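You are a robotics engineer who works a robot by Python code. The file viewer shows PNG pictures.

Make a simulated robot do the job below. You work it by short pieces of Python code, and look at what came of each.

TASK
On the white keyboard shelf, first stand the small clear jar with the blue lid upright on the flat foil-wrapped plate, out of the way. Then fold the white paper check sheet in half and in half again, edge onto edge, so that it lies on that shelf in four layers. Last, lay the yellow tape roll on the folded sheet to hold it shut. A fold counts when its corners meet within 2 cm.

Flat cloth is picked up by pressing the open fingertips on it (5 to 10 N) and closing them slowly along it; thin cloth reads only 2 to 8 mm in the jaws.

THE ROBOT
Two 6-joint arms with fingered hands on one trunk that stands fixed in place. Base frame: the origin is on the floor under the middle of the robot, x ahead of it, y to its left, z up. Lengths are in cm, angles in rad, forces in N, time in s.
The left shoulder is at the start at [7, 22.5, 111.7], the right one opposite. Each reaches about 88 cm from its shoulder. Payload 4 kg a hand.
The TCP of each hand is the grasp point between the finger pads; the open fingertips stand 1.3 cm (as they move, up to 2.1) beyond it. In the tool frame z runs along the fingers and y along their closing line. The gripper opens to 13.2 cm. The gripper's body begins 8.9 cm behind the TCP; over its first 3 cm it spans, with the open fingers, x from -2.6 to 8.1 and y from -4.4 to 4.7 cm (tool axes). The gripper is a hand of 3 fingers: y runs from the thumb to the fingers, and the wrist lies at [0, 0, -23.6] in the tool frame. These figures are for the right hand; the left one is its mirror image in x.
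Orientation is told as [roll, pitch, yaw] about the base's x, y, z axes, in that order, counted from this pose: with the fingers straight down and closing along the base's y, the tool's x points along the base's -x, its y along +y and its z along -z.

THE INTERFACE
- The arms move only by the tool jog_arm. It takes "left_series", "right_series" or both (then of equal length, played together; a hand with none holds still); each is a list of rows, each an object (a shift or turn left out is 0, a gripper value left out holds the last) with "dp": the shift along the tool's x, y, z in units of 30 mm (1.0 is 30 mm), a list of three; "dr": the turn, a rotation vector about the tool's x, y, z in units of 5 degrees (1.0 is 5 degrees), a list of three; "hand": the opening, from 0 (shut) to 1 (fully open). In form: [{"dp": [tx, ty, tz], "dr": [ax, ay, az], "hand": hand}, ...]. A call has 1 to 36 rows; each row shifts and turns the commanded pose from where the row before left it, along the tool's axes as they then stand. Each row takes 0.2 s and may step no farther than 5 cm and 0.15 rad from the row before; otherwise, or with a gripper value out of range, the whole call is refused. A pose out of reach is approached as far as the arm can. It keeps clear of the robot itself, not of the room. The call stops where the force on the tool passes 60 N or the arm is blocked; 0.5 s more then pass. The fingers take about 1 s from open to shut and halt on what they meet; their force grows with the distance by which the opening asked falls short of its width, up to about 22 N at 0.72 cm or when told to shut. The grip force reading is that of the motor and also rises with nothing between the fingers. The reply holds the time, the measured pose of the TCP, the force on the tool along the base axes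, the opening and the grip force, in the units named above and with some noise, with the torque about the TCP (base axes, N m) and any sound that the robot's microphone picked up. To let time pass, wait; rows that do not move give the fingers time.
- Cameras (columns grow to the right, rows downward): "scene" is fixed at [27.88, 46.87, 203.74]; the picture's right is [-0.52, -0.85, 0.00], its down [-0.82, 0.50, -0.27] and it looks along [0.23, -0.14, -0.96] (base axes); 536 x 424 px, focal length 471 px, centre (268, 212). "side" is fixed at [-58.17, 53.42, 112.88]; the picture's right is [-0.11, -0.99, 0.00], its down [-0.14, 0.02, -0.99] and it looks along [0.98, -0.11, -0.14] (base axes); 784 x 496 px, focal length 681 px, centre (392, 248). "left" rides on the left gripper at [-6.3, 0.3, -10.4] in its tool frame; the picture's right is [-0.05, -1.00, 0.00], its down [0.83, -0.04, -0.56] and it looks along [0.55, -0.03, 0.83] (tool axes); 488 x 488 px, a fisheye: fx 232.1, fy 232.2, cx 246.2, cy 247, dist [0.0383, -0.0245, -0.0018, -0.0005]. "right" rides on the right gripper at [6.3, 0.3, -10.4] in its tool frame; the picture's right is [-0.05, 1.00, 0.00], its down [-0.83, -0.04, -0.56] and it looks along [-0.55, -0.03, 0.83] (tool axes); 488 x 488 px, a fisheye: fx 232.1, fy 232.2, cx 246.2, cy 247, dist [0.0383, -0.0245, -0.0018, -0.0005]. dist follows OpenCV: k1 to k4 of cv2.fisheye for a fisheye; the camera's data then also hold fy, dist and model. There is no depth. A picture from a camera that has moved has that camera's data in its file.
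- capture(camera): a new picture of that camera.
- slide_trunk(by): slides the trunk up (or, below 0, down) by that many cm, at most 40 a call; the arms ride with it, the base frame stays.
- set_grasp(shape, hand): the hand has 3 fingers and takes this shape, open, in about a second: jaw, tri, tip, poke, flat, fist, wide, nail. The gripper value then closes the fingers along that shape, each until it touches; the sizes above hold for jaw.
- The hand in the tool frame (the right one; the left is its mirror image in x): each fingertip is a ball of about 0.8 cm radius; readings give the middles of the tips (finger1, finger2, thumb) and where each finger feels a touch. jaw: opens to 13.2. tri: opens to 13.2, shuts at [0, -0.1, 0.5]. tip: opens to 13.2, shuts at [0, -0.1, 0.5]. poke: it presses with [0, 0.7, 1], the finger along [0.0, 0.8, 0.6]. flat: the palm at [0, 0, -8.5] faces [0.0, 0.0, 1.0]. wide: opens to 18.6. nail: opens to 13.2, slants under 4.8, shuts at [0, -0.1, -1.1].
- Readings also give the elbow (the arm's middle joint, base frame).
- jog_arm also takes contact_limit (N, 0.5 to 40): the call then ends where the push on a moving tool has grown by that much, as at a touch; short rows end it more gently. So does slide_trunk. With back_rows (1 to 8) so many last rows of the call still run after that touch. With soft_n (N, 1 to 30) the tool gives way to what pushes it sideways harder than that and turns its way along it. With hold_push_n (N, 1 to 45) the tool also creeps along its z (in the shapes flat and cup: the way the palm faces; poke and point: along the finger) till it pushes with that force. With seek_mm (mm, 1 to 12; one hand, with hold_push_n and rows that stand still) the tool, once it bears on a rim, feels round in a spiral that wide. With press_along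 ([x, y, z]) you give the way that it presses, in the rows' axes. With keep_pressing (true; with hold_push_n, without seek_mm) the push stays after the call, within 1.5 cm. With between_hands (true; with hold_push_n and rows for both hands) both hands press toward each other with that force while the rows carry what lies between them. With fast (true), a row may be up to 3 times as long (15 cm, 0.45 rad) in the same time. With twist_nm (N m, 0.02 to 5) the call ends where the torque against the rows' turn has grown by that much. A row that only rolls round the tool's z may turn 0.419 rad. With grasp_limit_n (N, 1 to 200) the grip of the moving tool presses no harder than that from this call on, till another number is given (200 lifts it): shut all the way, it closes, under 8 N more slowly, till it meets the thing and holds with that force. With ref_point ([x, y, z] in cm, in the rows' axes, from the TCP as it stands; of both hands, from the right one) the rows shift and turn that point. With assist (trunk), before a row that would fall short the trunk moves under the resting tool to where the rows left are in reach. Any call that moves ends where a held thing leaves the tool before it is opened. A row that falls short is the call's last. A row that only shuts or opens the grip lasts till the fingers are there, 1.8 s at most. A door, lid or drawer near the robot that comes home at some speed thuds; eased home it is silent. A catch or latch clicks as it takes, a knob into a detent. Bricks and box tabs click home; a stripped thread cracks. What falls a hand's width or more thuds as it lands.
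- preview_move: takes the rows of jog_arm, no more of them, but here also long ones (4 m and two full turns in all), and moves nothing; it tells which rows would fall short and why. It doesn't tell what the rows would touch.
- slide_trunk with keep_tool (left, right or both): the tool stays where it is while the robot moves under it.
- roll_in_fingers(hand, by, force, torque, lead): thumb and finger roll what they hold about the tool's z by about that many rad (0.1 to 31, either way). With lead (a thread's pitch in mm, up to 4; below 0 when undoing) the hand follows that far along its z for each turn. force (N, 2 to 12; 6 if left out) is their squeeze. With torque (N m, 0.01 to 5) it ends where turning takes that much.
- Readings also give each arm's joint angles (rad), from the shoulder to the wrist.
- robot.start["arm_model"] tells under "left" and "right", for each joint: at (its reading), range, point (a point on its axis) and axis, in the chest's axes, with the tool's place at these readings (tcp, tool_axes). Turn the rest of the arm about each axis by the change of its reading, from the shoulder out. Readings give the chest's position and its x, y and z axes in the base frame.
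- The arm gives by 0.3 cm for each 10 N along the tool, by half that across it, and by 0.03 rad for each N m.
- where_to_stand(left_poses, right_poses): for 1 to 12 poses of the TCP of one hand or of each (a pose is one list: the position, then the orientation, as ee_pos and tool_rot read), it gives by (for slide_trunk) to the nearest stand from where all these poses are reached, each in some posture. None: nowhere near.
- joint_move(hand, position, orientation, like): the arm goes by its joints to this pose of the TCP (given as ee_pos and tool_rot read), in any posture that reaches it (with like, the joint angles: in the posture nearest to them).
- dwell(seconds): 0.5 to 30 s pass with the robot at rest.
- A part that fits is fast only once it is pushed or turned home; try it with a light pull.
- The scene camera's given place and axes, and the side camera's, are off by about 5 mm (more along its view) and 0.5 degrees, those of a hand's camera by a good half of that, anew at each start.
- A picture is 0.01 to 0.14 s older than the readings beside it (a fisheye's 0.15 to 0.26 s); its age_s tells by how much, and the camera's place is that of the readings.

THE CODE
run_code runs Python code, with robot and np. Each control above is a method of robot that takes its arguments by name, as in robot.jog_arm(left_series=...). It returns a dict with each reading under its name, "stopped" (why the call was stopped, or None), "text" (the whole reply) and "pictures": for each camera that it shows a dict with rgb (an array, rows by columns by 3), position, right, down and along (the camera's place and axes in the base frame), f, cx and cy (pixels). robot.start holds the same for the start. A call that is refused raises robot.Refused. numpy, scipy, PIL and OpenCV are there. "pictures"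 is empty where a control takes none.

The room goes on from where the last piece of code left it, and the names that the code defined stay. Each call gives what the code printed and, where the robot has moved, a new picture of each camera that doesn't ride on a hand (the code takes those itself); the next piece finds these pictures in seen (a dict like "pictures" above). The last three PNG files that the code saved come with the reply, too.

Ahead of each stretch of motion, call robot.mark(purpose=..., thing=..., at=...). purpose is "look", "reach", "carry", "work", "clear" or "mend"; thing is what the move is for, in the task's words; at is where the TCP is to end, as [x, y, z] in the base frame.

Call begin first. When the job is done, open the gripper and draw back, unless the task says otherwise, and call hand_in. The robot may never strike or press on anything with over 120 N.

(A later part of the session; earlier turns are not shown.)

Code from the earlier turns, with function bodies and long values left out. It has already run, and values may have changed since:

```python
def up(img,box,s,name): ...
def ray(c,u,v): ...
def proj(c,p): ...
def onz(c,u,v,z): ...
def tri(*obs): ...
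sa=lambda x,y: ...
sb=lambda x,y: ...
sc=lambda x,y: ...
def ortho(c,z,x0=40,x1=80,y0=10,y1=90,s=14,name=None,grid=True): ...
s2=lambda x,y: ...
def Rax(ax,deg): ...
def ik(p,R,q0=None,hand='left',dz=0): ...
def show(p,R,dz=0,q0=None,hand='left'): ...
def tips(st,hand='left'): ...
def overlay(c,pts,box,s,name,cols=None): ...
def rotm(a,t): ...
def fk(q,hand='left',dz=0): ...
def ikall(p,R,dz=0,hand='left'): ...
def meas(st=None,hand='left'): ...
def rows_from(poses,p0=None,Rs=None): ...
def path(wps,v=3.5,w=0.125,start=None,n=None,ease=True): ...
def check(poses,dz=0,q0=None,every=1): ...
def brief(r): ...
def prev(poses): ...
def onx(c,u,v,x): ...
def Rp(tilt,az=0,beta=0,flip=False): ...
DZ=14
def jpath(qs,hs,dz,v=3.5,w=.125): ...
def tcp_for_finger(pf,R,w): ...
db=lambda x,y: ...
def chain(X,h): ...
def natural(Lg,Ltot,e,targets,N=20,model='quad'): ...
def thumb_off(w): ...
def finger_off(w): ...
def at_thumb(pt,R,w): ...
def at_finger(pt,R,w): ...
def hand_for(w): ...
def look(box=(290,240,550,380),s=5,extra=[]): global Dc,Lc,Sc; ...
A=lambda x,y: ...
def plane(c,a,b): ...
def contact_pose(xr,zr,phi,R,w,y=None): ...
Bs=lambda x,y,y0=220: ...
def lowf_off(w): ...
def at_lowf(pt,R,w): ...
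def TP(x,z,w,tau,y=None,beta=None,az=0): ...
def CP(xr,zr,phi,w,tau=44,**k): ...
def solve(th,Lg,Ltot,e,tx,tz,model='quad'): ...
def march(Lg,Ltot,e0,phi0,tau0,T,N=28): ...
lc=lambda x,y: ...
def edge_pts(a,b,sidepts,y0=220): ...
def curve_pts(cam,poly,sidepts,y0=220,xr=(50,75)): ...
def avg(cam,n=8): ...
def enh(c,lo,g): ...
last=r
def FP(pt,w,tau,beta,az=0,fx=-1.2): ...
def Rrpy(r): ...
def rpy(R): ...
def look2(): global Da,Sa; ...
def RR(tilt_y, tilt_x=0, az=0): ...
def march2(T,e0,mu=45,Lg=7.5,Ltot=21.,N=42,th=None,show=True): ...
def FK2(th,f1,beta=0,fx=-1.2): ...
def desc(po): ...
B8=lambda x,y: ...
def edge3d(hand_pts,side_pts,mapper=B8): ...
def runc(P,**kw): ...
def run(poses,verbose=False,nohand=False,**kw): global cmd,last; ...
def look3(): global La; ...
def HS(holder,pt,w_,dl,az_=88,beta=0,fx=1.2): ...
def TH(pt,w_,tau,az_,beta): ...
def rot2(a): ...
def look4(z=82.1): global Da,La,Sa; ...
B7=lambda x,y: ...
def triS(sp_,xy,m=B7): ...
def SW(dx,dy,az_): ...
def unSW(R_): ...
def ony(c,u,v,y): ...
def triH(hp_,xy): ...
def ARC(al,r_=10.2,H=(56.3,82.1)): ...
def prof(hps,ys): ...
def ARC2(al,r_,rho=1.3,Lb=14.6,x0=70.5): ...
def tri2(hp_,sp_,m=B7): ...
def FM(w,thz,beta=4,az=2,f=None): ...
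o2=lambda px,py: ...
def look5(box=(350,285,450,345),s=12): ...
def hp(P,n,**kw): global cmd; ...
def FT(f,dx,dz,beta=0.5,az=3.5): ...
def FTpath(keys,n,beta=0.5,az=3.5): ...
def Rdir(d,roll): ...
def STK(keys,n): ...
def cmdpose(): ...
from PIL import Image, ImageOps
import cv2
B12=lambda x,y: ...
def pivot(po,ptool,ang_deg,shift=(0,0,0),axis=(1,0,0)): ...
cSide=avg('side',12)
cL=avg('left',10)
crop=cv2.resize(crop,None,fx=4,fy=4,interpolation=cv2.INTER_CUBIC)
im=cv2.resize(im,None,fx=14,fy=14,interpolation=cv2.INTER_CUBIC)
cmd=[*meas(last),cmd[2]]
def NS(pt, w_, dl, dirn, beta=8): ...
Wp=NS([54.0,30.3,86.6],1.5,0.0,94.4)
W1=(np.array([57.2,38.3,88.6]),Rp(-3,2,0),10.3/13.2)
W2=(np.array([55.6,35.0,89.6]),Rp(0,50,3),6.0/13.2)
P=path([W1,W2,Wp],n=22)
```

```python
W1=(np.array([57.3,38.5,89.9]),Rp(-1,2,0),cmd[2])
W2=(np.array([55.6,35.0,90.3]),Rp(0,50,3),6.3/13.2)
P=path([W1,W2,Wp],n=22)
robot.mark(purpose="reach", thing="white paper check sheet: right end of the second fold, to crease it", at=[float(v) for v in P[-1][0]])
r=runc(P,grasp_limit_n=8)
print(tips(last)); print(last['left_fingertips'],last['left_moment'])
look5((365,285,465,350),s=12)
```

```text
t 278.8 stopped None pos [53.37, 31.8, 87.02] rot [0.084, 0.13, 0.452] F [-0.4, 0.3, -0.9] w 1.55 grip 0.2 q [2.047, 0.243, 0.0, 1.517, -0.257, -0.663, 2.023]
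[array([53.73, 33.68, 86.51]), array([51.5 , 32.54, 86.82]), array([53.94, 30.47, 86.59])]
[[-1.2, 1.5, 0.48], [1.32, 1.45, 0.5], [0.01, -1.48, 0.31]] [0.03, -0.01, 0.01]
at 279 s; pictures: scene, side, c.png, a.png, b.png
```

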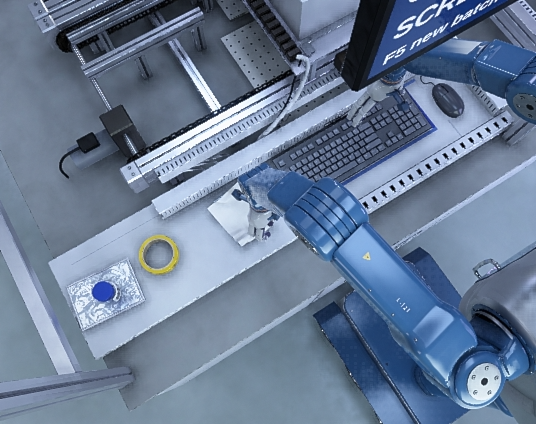

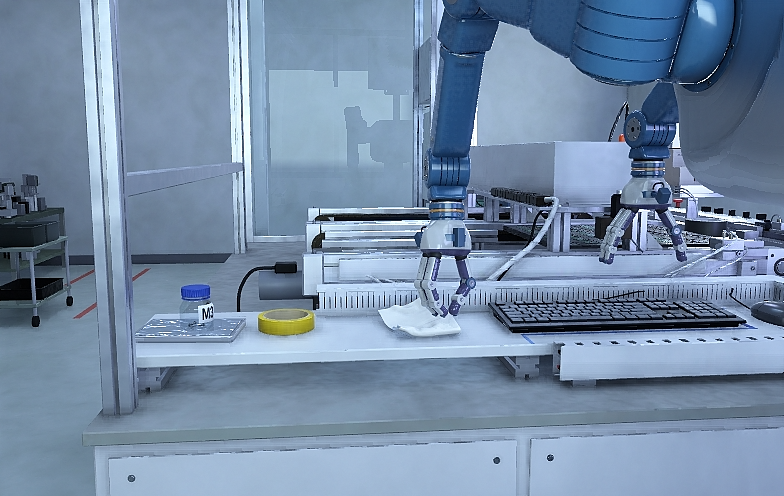

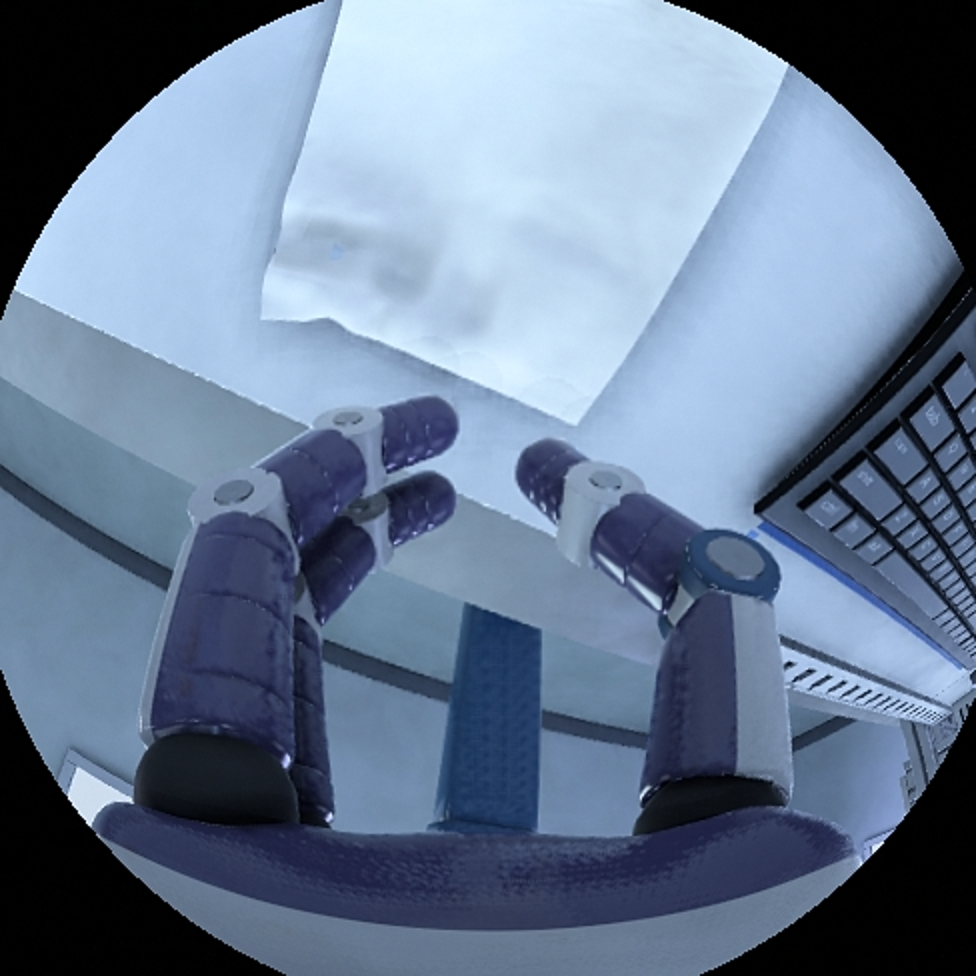

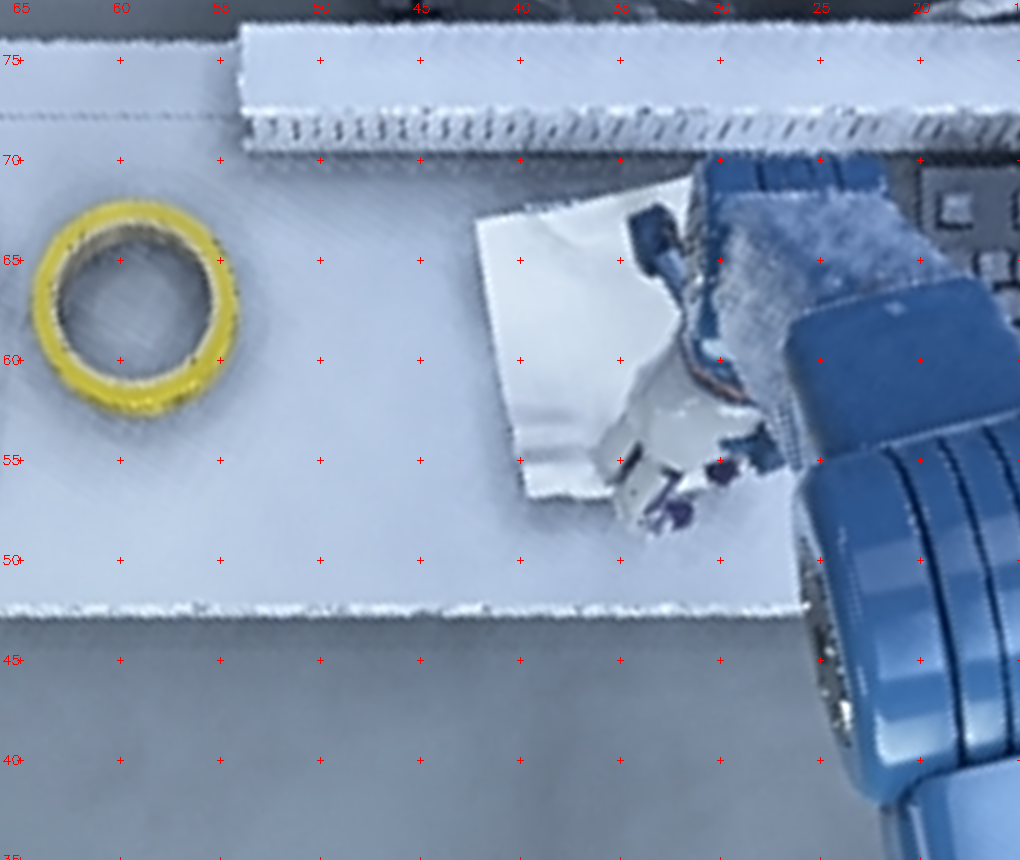

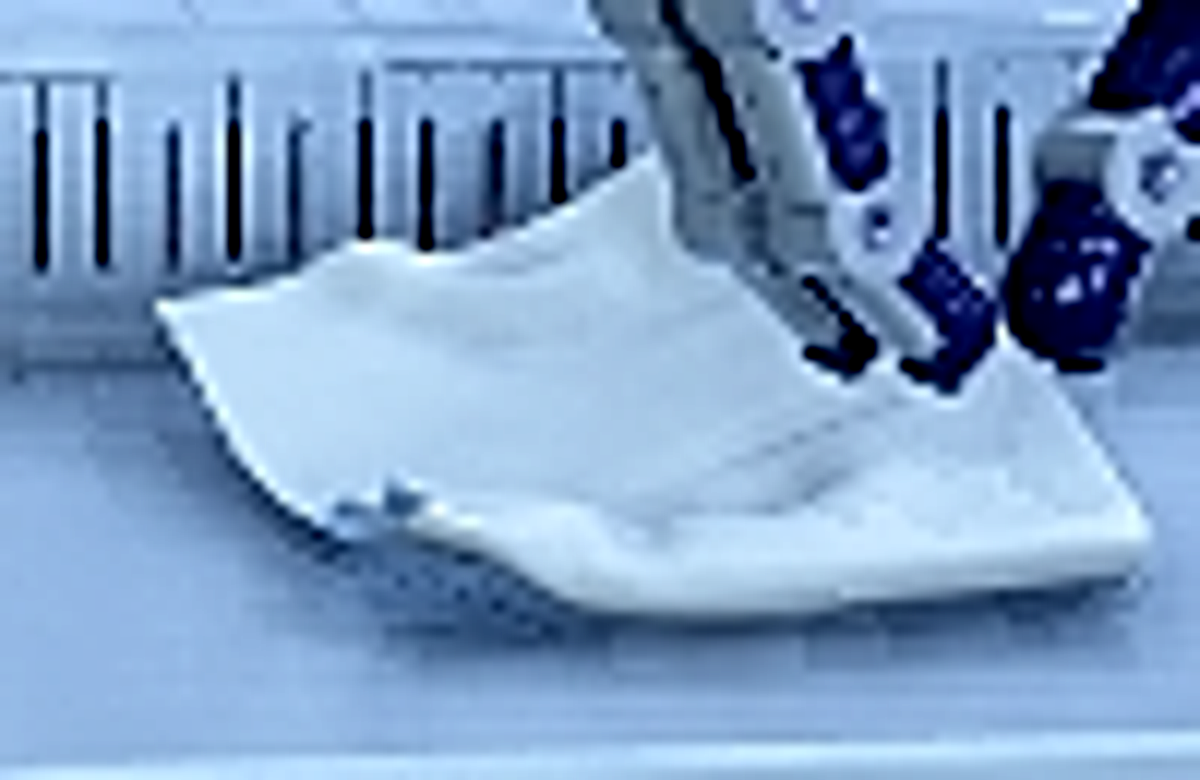

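```python
cSide=avg('side',12); cL=avg('left',10); cC=avg('scene',12)
print('fold right',tri2((579,425),(1150,530),B12))
print('fold left',tri2((261,318),(412,522),B12), o2(527,497))
for nm,(u,v),z in [('notch',(330,318),83.3),('nose',(360,336),83.1),('nose',(460,378),83.0),('nose',(540,410),83.2)]:
    print(nm,z,onz(cL,u/2,v/2,z))
print('far-left', triS((155,305),o2(475,221),B12), o2(475,221))
T=tips(last)
overlay(cL,[T[0],T[1],T[2]],(150,130,330,280),6,'e.png')
ortho(cL,83.1,x0=49,x1=66,y0=25,y1=45,s=50,name='d.png')
ortho(cC,83.0,x0=49,x1=71,y0=26,y1=48,s=45,name='f.png')
```

```text
fold right (array([53.81, 29.32, 83.16]), np.float64(0.36))
fold left (array([52.73, 40.  , 84.09]), np.float64(0.24)) (53.15, 39.65)
notch 83.3 [53.27 38.01 83.3 ]
nose 83.1 [53.04 36.93 83.1 ]
nose 83.0 [53.2  33.44 83.  ]
nose 83.2 [53.61 30.69 83.2 ]
far-left (array([66.55, 42.32, 83.99]), np.float64(0.22)) (66.95, 42.25)
at 279 s; pictures: e.png, d.png, f.png
```

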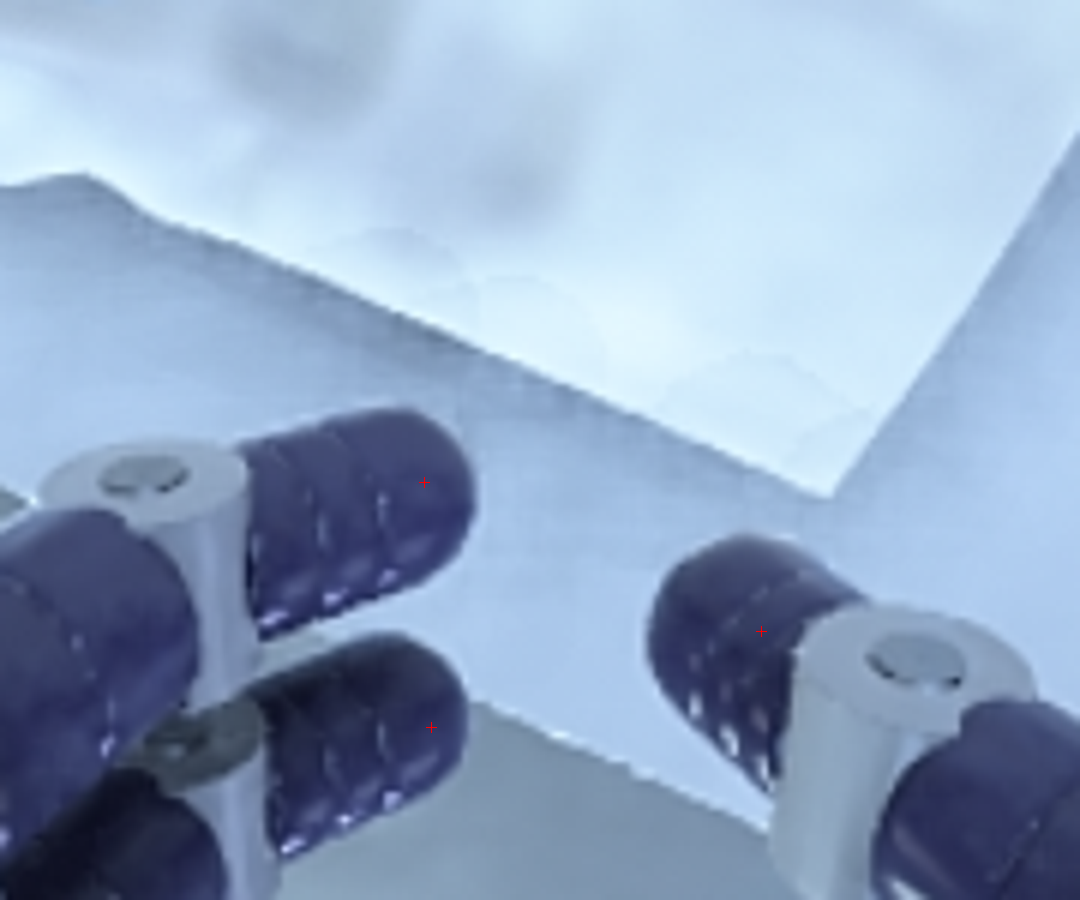

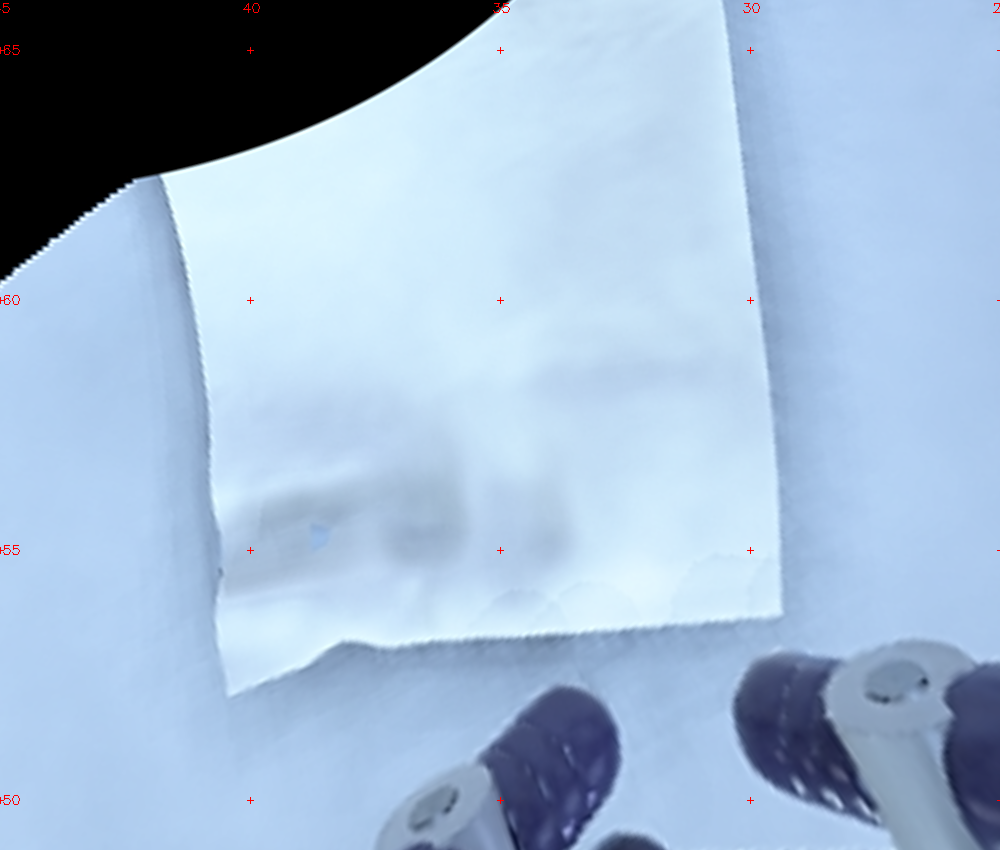

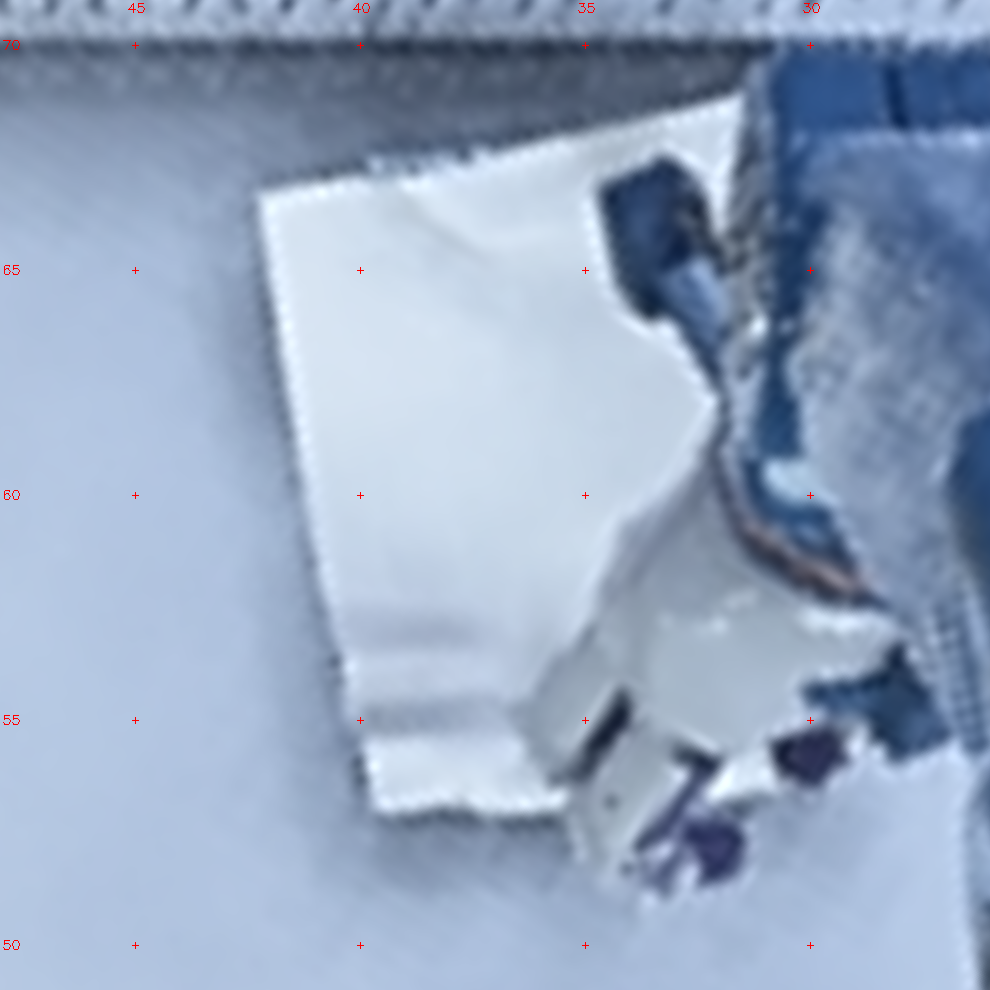

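```python
cmd=[*meas(last),cmd[2]]
d=95.6
Q=[NS([54.0,30.2,85.9],1.5,0.03,d),NS([54.0,30.15,85.0],1.5,0.03,d),NS([54.0,30.1,84.3],1.5,0.03,d),NS([53.95,30.1,83.85],1.5,0.03,d),NS([53.8,30.08,83.6],1.5,0.03,d),NS([53.6,30.06,83.4],1.5,0.03,d),NS([53.4,30.04,83.2],1.5,0.03,d),NS([53.25,30.03,83.02],1.5,0.03,d),NS([53.15,30.02,82.88],1.5,0.03,d)]
for po in Q: print(desc(po))
robot.mark(purpose="work", thing="white paper check sheet: press the second fold at its right end", at=[float(v) for v in Q[-1][0]])
r=runc(Q,nohand=True,grasp_limit_n=1.5)
print(tips(last)); print(last['left_fingertips'],last['left_moment'])
look5((365,285,465,350),s=12)
```

```text
w 1.50 th [54.   30.2  85.92] f1 [53.62 33.6  85.95] f2 [51.51 32.51 86.28] rpy [ 5.3  8.  27.3]
w 1.50 th [54.   30.15 85.02] f1 [53.62 33.55 85.05] f2 [51.51 32.46 85.38] rpy [ 5.3  8.  27.3]
w 1.50 th [54.   30.1  84.32] f1 [53.62 33.5  84.35] f2 [51.51 32.41 84.68] rpy [ 5.3  8.  27.3]
w 1.50 th [53.95 30.1  83.87] f1 [53.57 33.5  83.9 ] f2 [51.46 32.41 84.23] rpy [ 5.3  8.  27.3]
w 1.50 th [53.8  30.08 83.62] f1 [53.42 33.48 83.65] f2 [51.31 32.39 83.98] rpy [ 5.3  8.  27.3]
w 1.50 th [53.6  30.06 83.42] f1 [53.22 33.46 83.45] f2 [51.11 32.37 83.78] rpy [ 5.3  8.  27.3]
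w 1.50 th [53.4  30.04 83.22] f1 [53.02 33.44 83.25] f2 [50.91 32.35 83.58] rpy [ 5.3  8.  27.3]
w 1.50 th [53.25 30.03 83.04] f1 [52.87 33.43 83.07] f2 [50.76 32.34 83.4 ] rpy [ 5.3  8.  27.3]
w 1.50 th [53.15 30.02 82.9 ] f1 [52.77 33.42 82.93] f2 [50.66 32.33 83.26] rpy [ 5.3  8.  27.3]
t 281.0 stopped None pos [52.35, 31.56, 83.69] rot [0.089, 0.136, 0.474] F [1.8, -1.4, 5.5] w 1.56 grip 0.1 q [1.96, 0.232, 0.0, 1.485, -0.232, -0.616, 2.028]
[array([52.66, 33.45, 83.19]), array([50.46, 32.26, 83.5 ]), array([52.99, 30.08, 83.2 ])]
[[-1.2, 1.5, 0.48], [1.32, 1.45, 0.5], [0.04, -1.65, 0.35]] [-0.08, -0.09, -0.03]
at 281 s; pictures: scene, side, c.png, a.png, b.png
```

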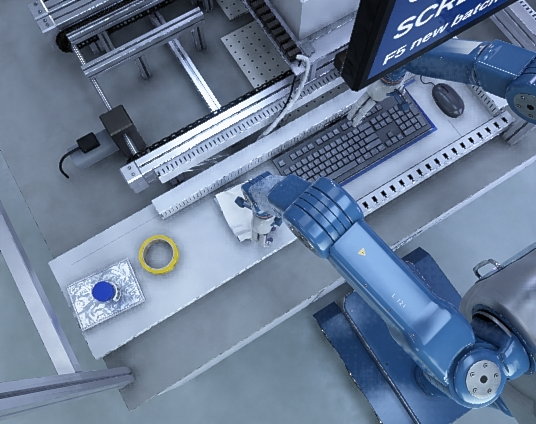

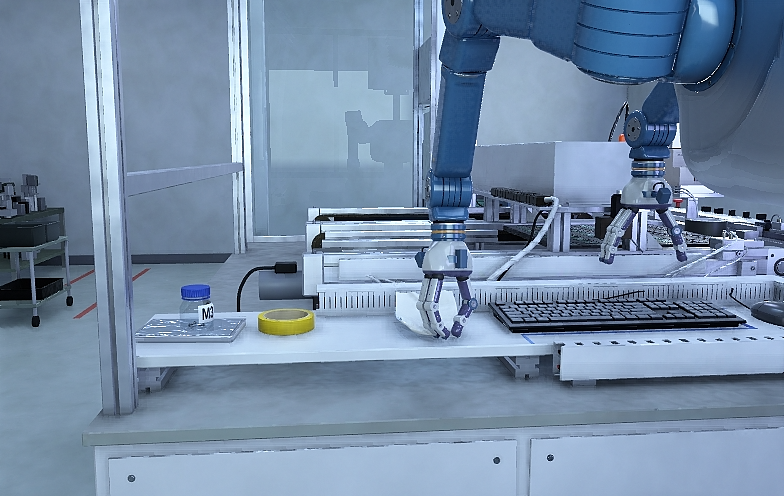

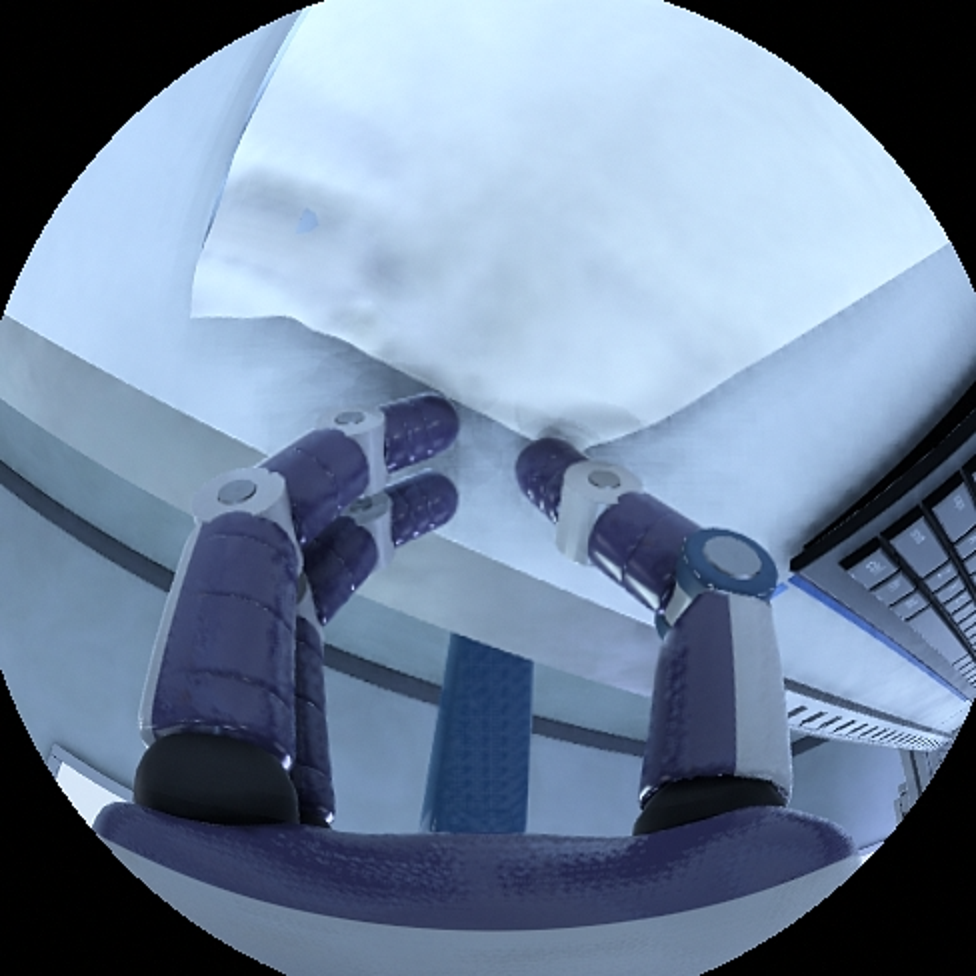

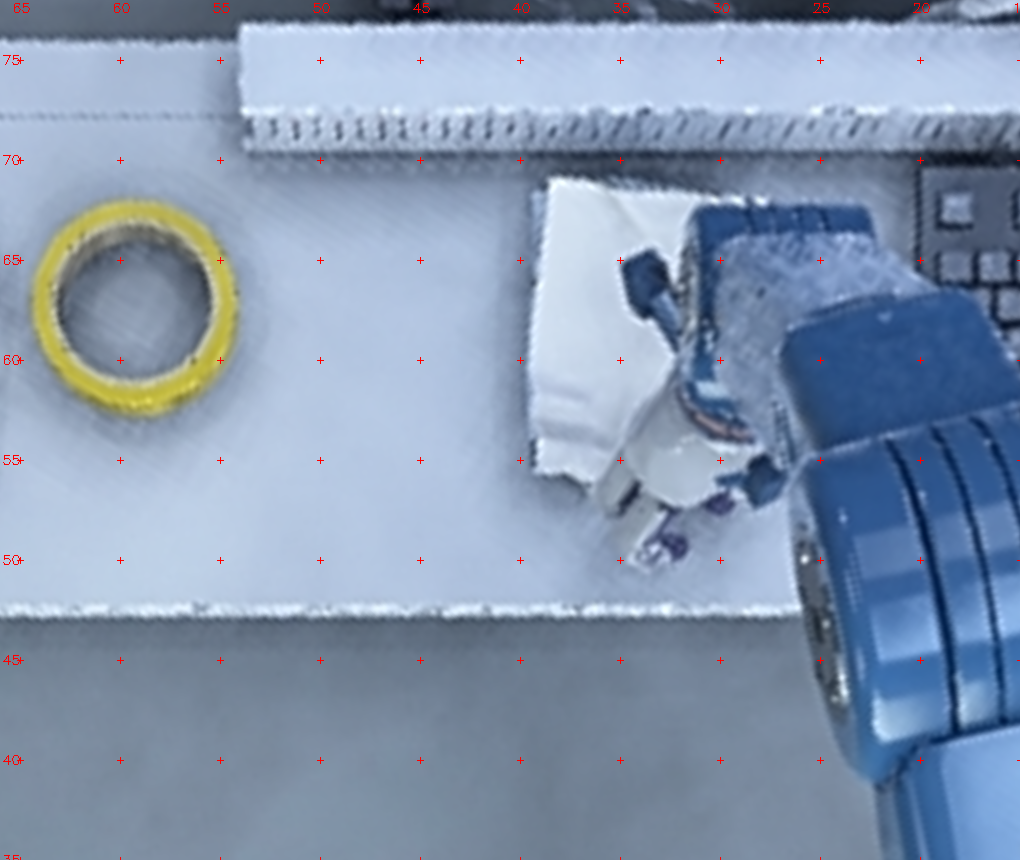

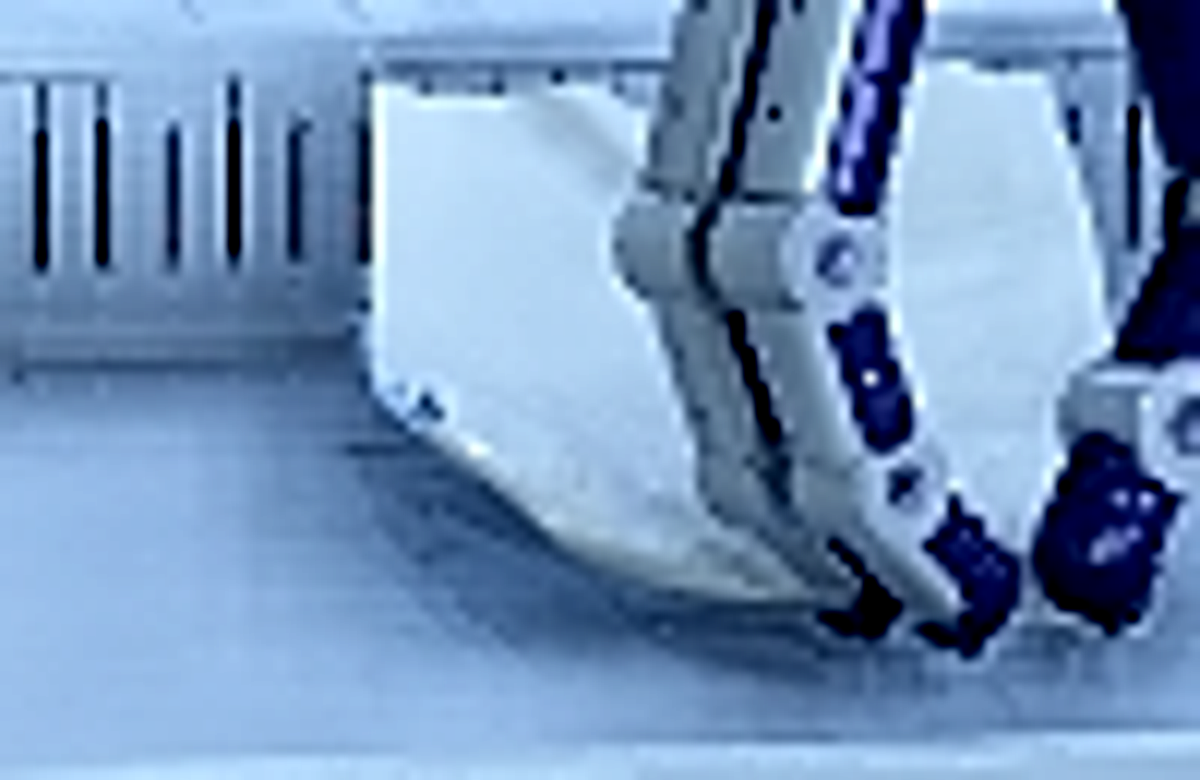

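```python
cSide=avg('side',12); cL=avg('left',10); cC=avg('scene',12)
print('fold left',tri2((190,316),(425,418),B12), o2(533,472))
print('far-left', triS((372,83),o2(549,178),B12), o2(549,178))
print('base far-left', triS((355,325),o2(533,192),B12), o2(533,192))
for nm,(u,v),z in [('notch',(288,316),84.2),('nose',(350,340),83.3),('nose',(450,397),82.6),('nose',(525,436),82.3),('edge',(600,444),82.3),('edge',(680,410),82.5)]:
    print(nm,z,onz(cL,u/2,v/2,z))
ortho(cL,82.4,x0=49,x1=66,y0=25,y1=45,s=50,name='d.png')
im=np.clip(cL['rgb'],0,255).astype(np.uint8)
crop=im[120:260,170:370]
crop=cv2.resize(crop,None,fx=7,fy=7,interpolation=cv2.INTER_CUBIC)
Image.fromarray(np.clip((crop.astype(float)-110)*1.8,0,255).astype(np.uint8)).save('e.png')
ortho(cC,84.0,x0=49,x1=71,y0=26,y1=48,s=45,name='f.png')
```

```text
fold left (array([53.83, 39.44, 85.22]), np.float64(0.02)) (54.4, 39.35)
far-left (array([67.56, 38.9 , 87.24]), np.float64(0.34)) (69.1, 38.55)
base far-left (array([68.24, 39.42, 83.18]), np.float64(0.66)) (68.4, 39.35)
notch 84.2 [54.2  37.54 84.2 ]
nose 83.3 [53.81 36.19 83.3 ]
nose 82.6 [53.23 33.35 82.6 ]
nose 82.3 [53.06 30.98 82.3 ]
edge 82.3 [54.   29.09 82.3 ]
edge 82.5 [56.2  28.08 82.5 ]
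at 281 s; pictures: d.png, e.png, f.png
```

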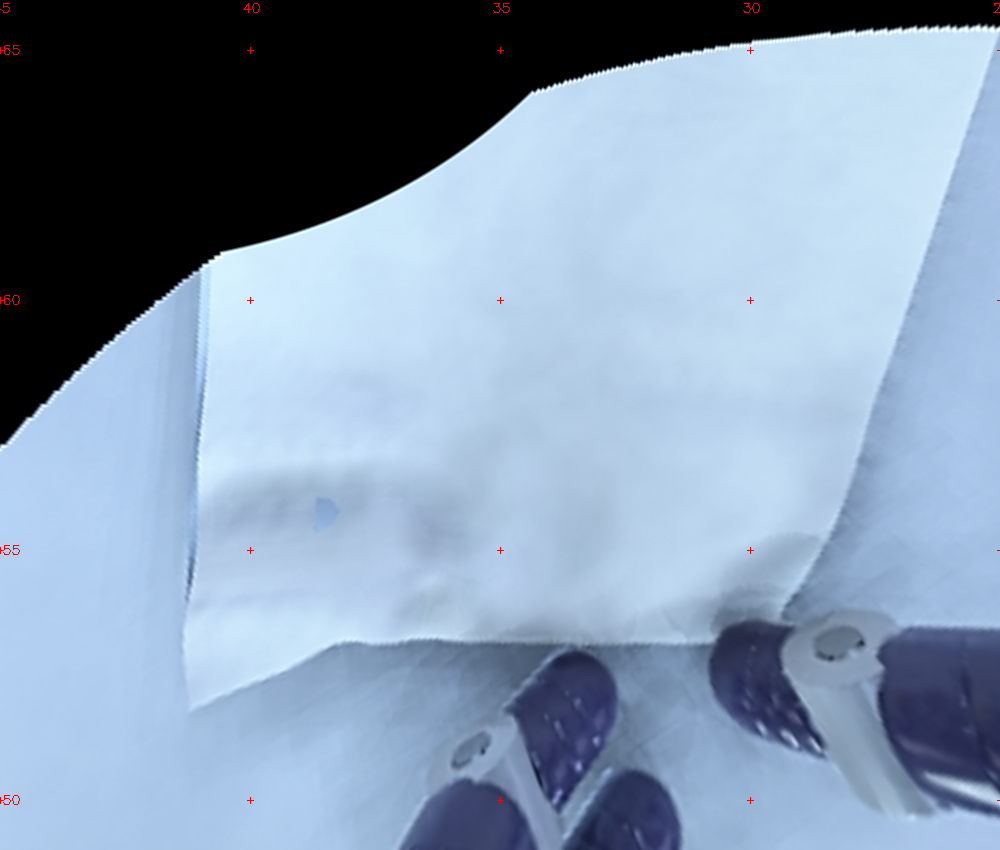

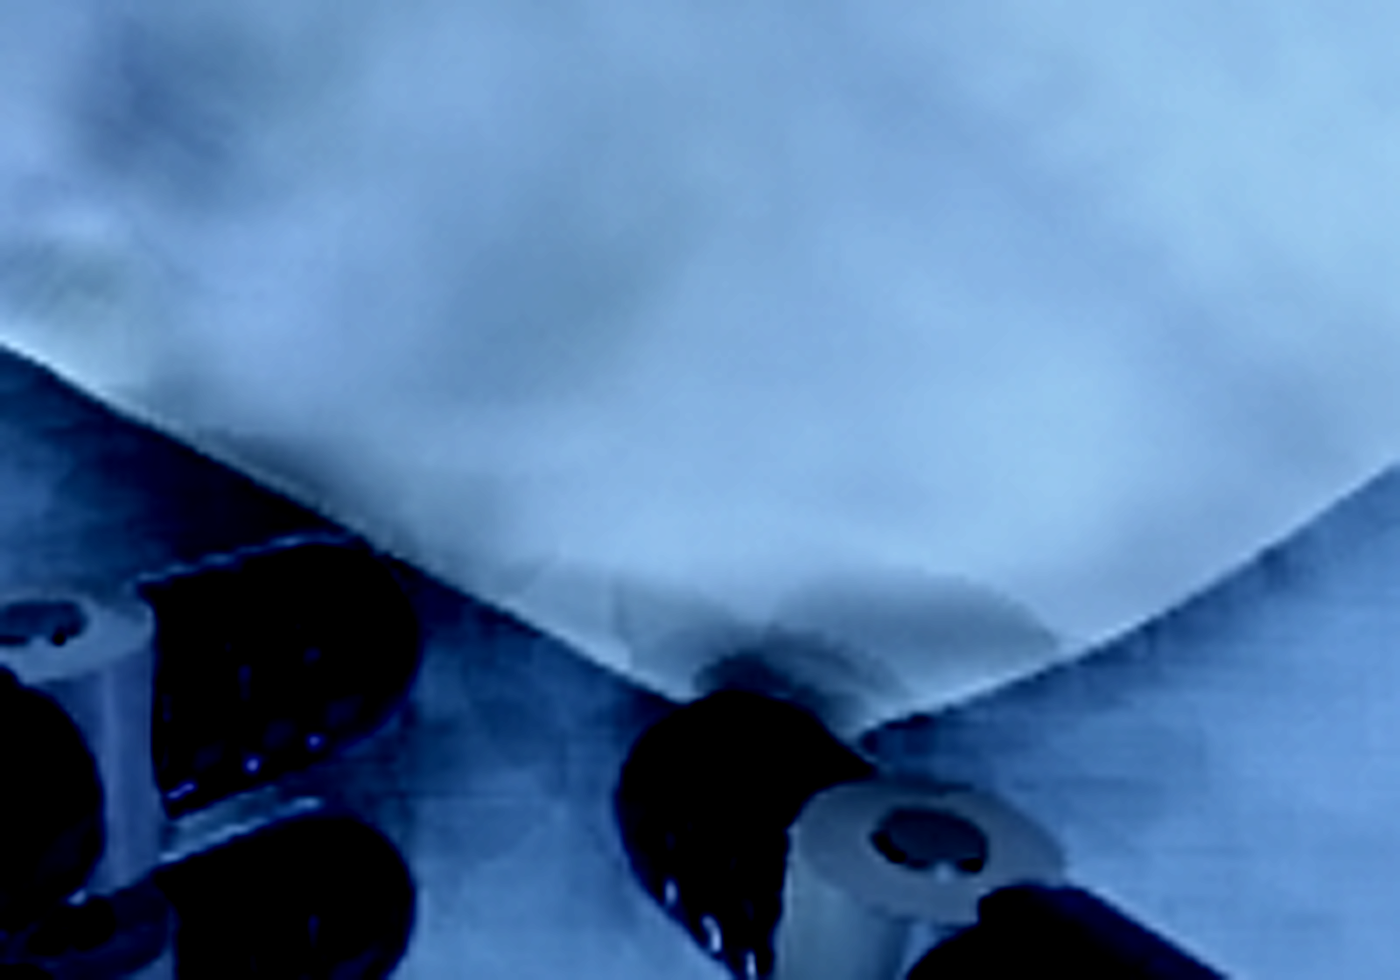

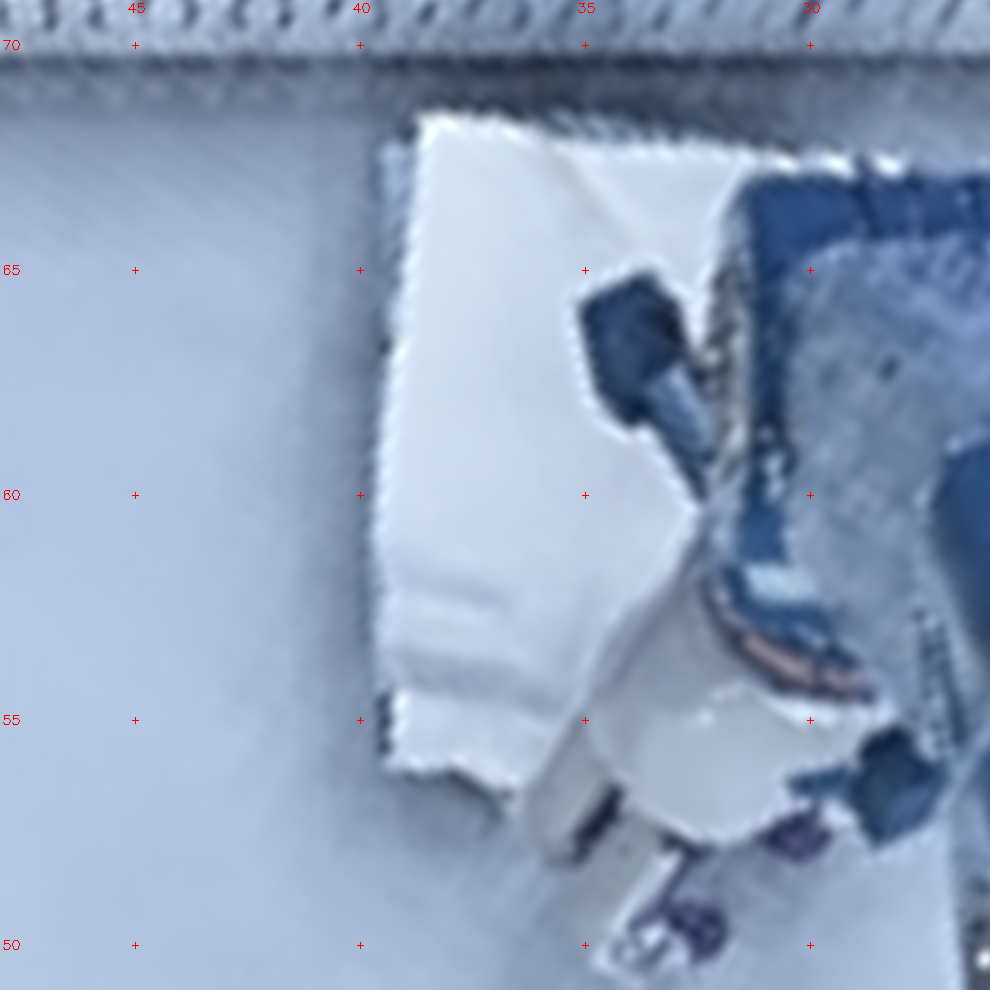

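```python
Q=[NS([53.15,30.02,83.3],1.5,0.03,95.6),NS([53.15,30.02,84.0],1.5,0.03,95.0),NS([53.3,30.1,84.8],1.5,0.03,93),NS([53.55,30.2,85.4],1.5,0.03,90),NS([53.7,30.3,85.6],1.5,0.03,88)]
robot.mark(purpose="mend", thing="white paper check sheet: set the tips farther inside the fold", at=[float(v) for v in Q[-1][0]])
r=runc(Q,nohand=True)
print(tips(last)); print(last['left_fingertips'],last['left_moment'])
look5((365,285,465,350),s=12)
```

```text
t 283.1 stopped None pos [53.06, 32.0, 86.05] rot [0.091, 0.141, 0.348] F [-0.5, 0.7, 0.0] w 1.43 grip 0.1 q [2.019, 0.229, 0.0, 1.501, -0.269, -0.661, 1.937]
[array([53.61, 33.83, 85.54]), array([51.28, 32.94, 85.87]), array([53.51, 30.45, 85.56])]
[[-1.2, 1.5, 0.48], [1.32, 1.45, 0.5], [0.04, -1.65, 0.35]] [-0.01, -0.01, -0.01]
at 283 s; pictures: scene, side, c.png, a.png, b.png
```

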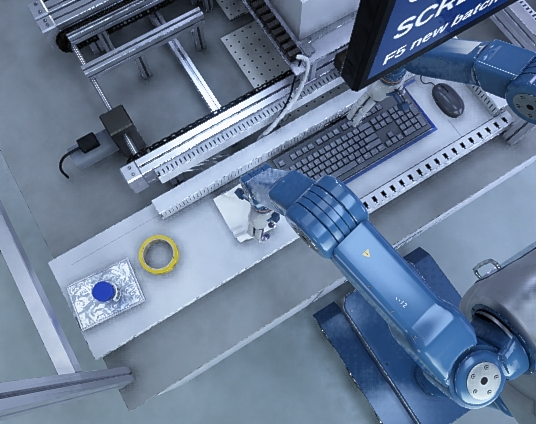

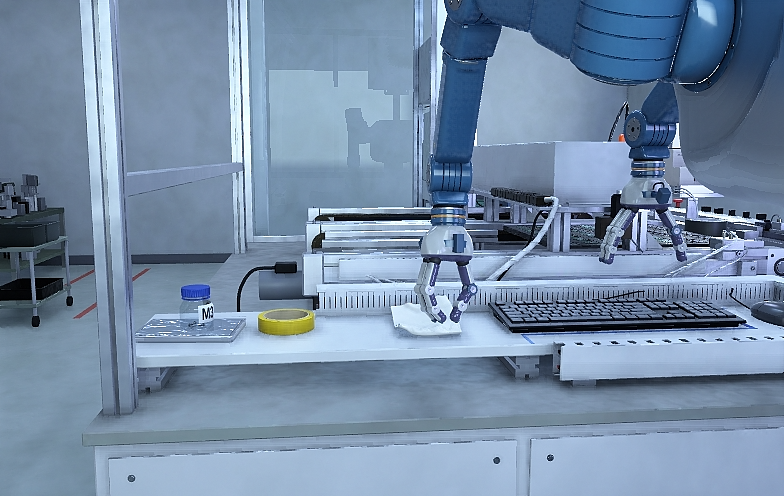

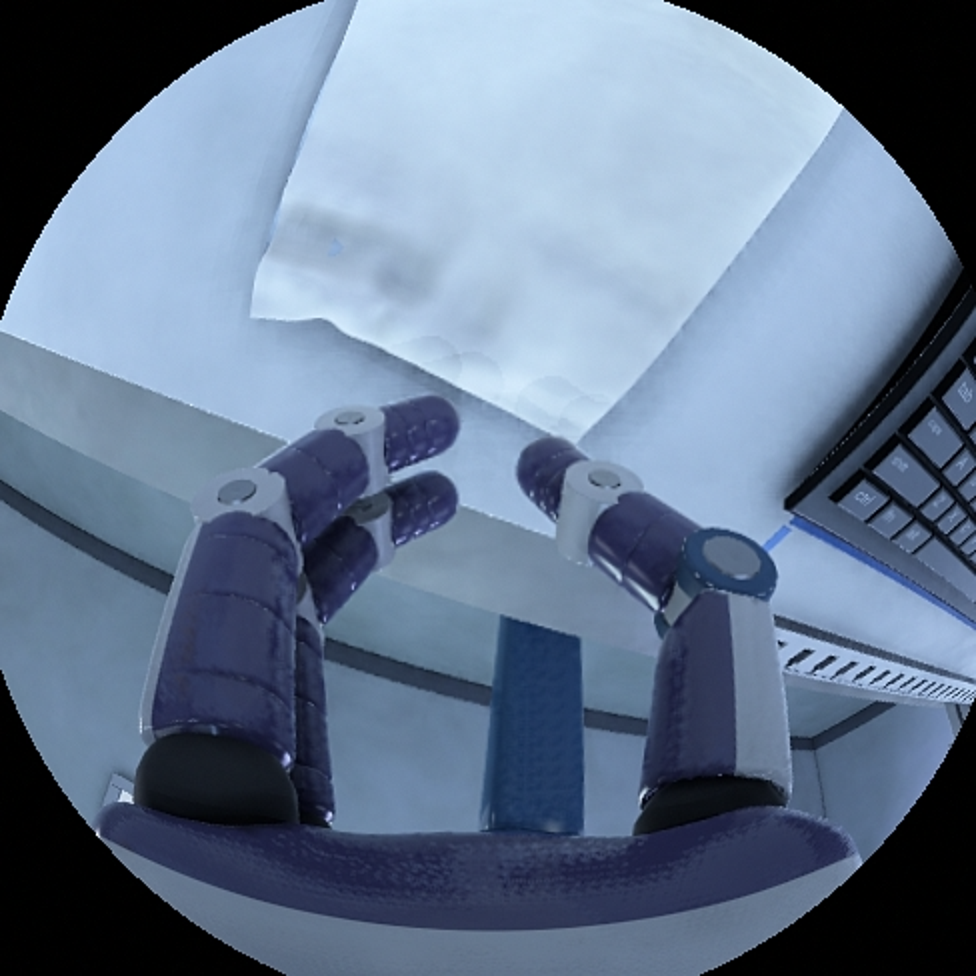

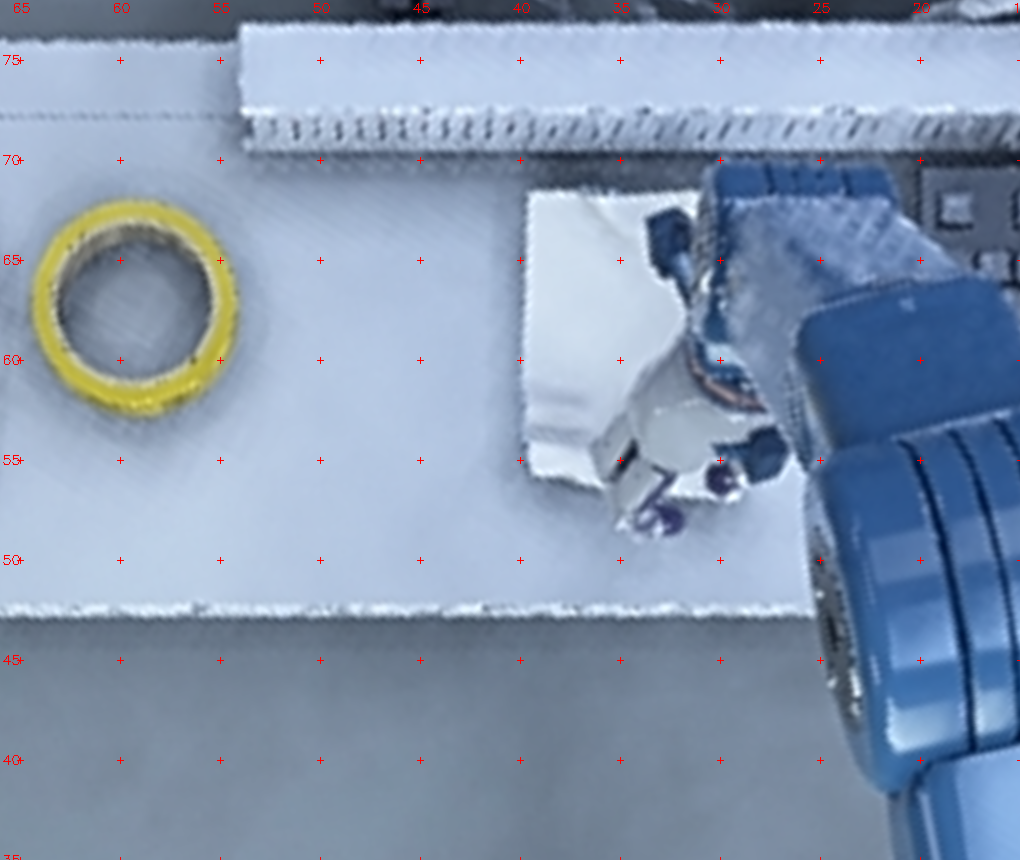

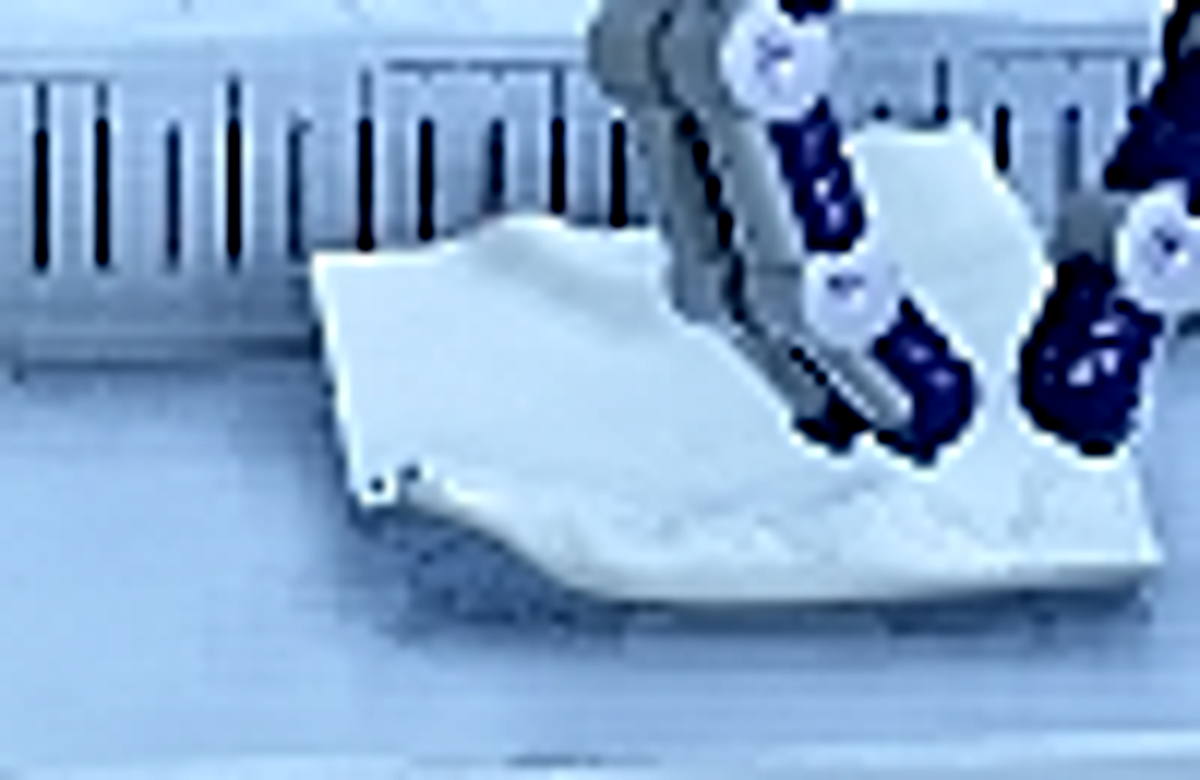

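```python
cSide=avg('side',12); cL=avg('left',10); cC=avg('scene',12)
print('fold right',tri2((578,445),(1162,560),B12), o2(738,500))
print('fold left',tri2((250,317),(410,495),B12), o2(529,475))
print('far-left', triS((312,255),o2(527,192),B12), o2(527,192))
for nm,(u,v),z in [('notch',(325,318),83.4),('nose',(360,341),83.0),('nose',(450,384),82.8),('nose',(530,426),82.8)]:
    print(nm,z,onz(cL,u/2,v/2,z))
ortho(cL,82.9,x0=49,x1=66,y0=25,y1=45,s=50,name='d.png')
ortho(cC,83.0,x0=49,x1=71,y0=26,y1=48,s=45,name='f.png')
im=np.clip(cSide['rgb'],0,255).astype(np.uint8)[292:342,378:470]
im=cv2.resize(im,None,fx=14,fy=14,interpolation=cv2.INTER_CUBIC)
Image.fromarray(np.clip((im.astype(float)-120)*2.0,0,255).astype(np.uint8)).save('e.png')
```

```text
fold right (array([52.95, 29.11, 83.03]), np.float64(0.12)) (53.0, 29.1)
fold left (array([53.82, 39.89, 84.22]), np.float64(0.25)) (54.25, 39.55)
far-left (array([67.83, 39.79, 84.43]), np.float64(0.3)) (68.4, 39.65)
notch 83.4 [54.09 37.81 83.4 ]
nose 83.0 [53.53 36.69 83.  ]
nose 82.8 [53.11 33.63 82.8 ]
nose 82.8 [52.76 30.73 82.8 ]
at 283 s; pictures: d.png, f.png, e.png
```

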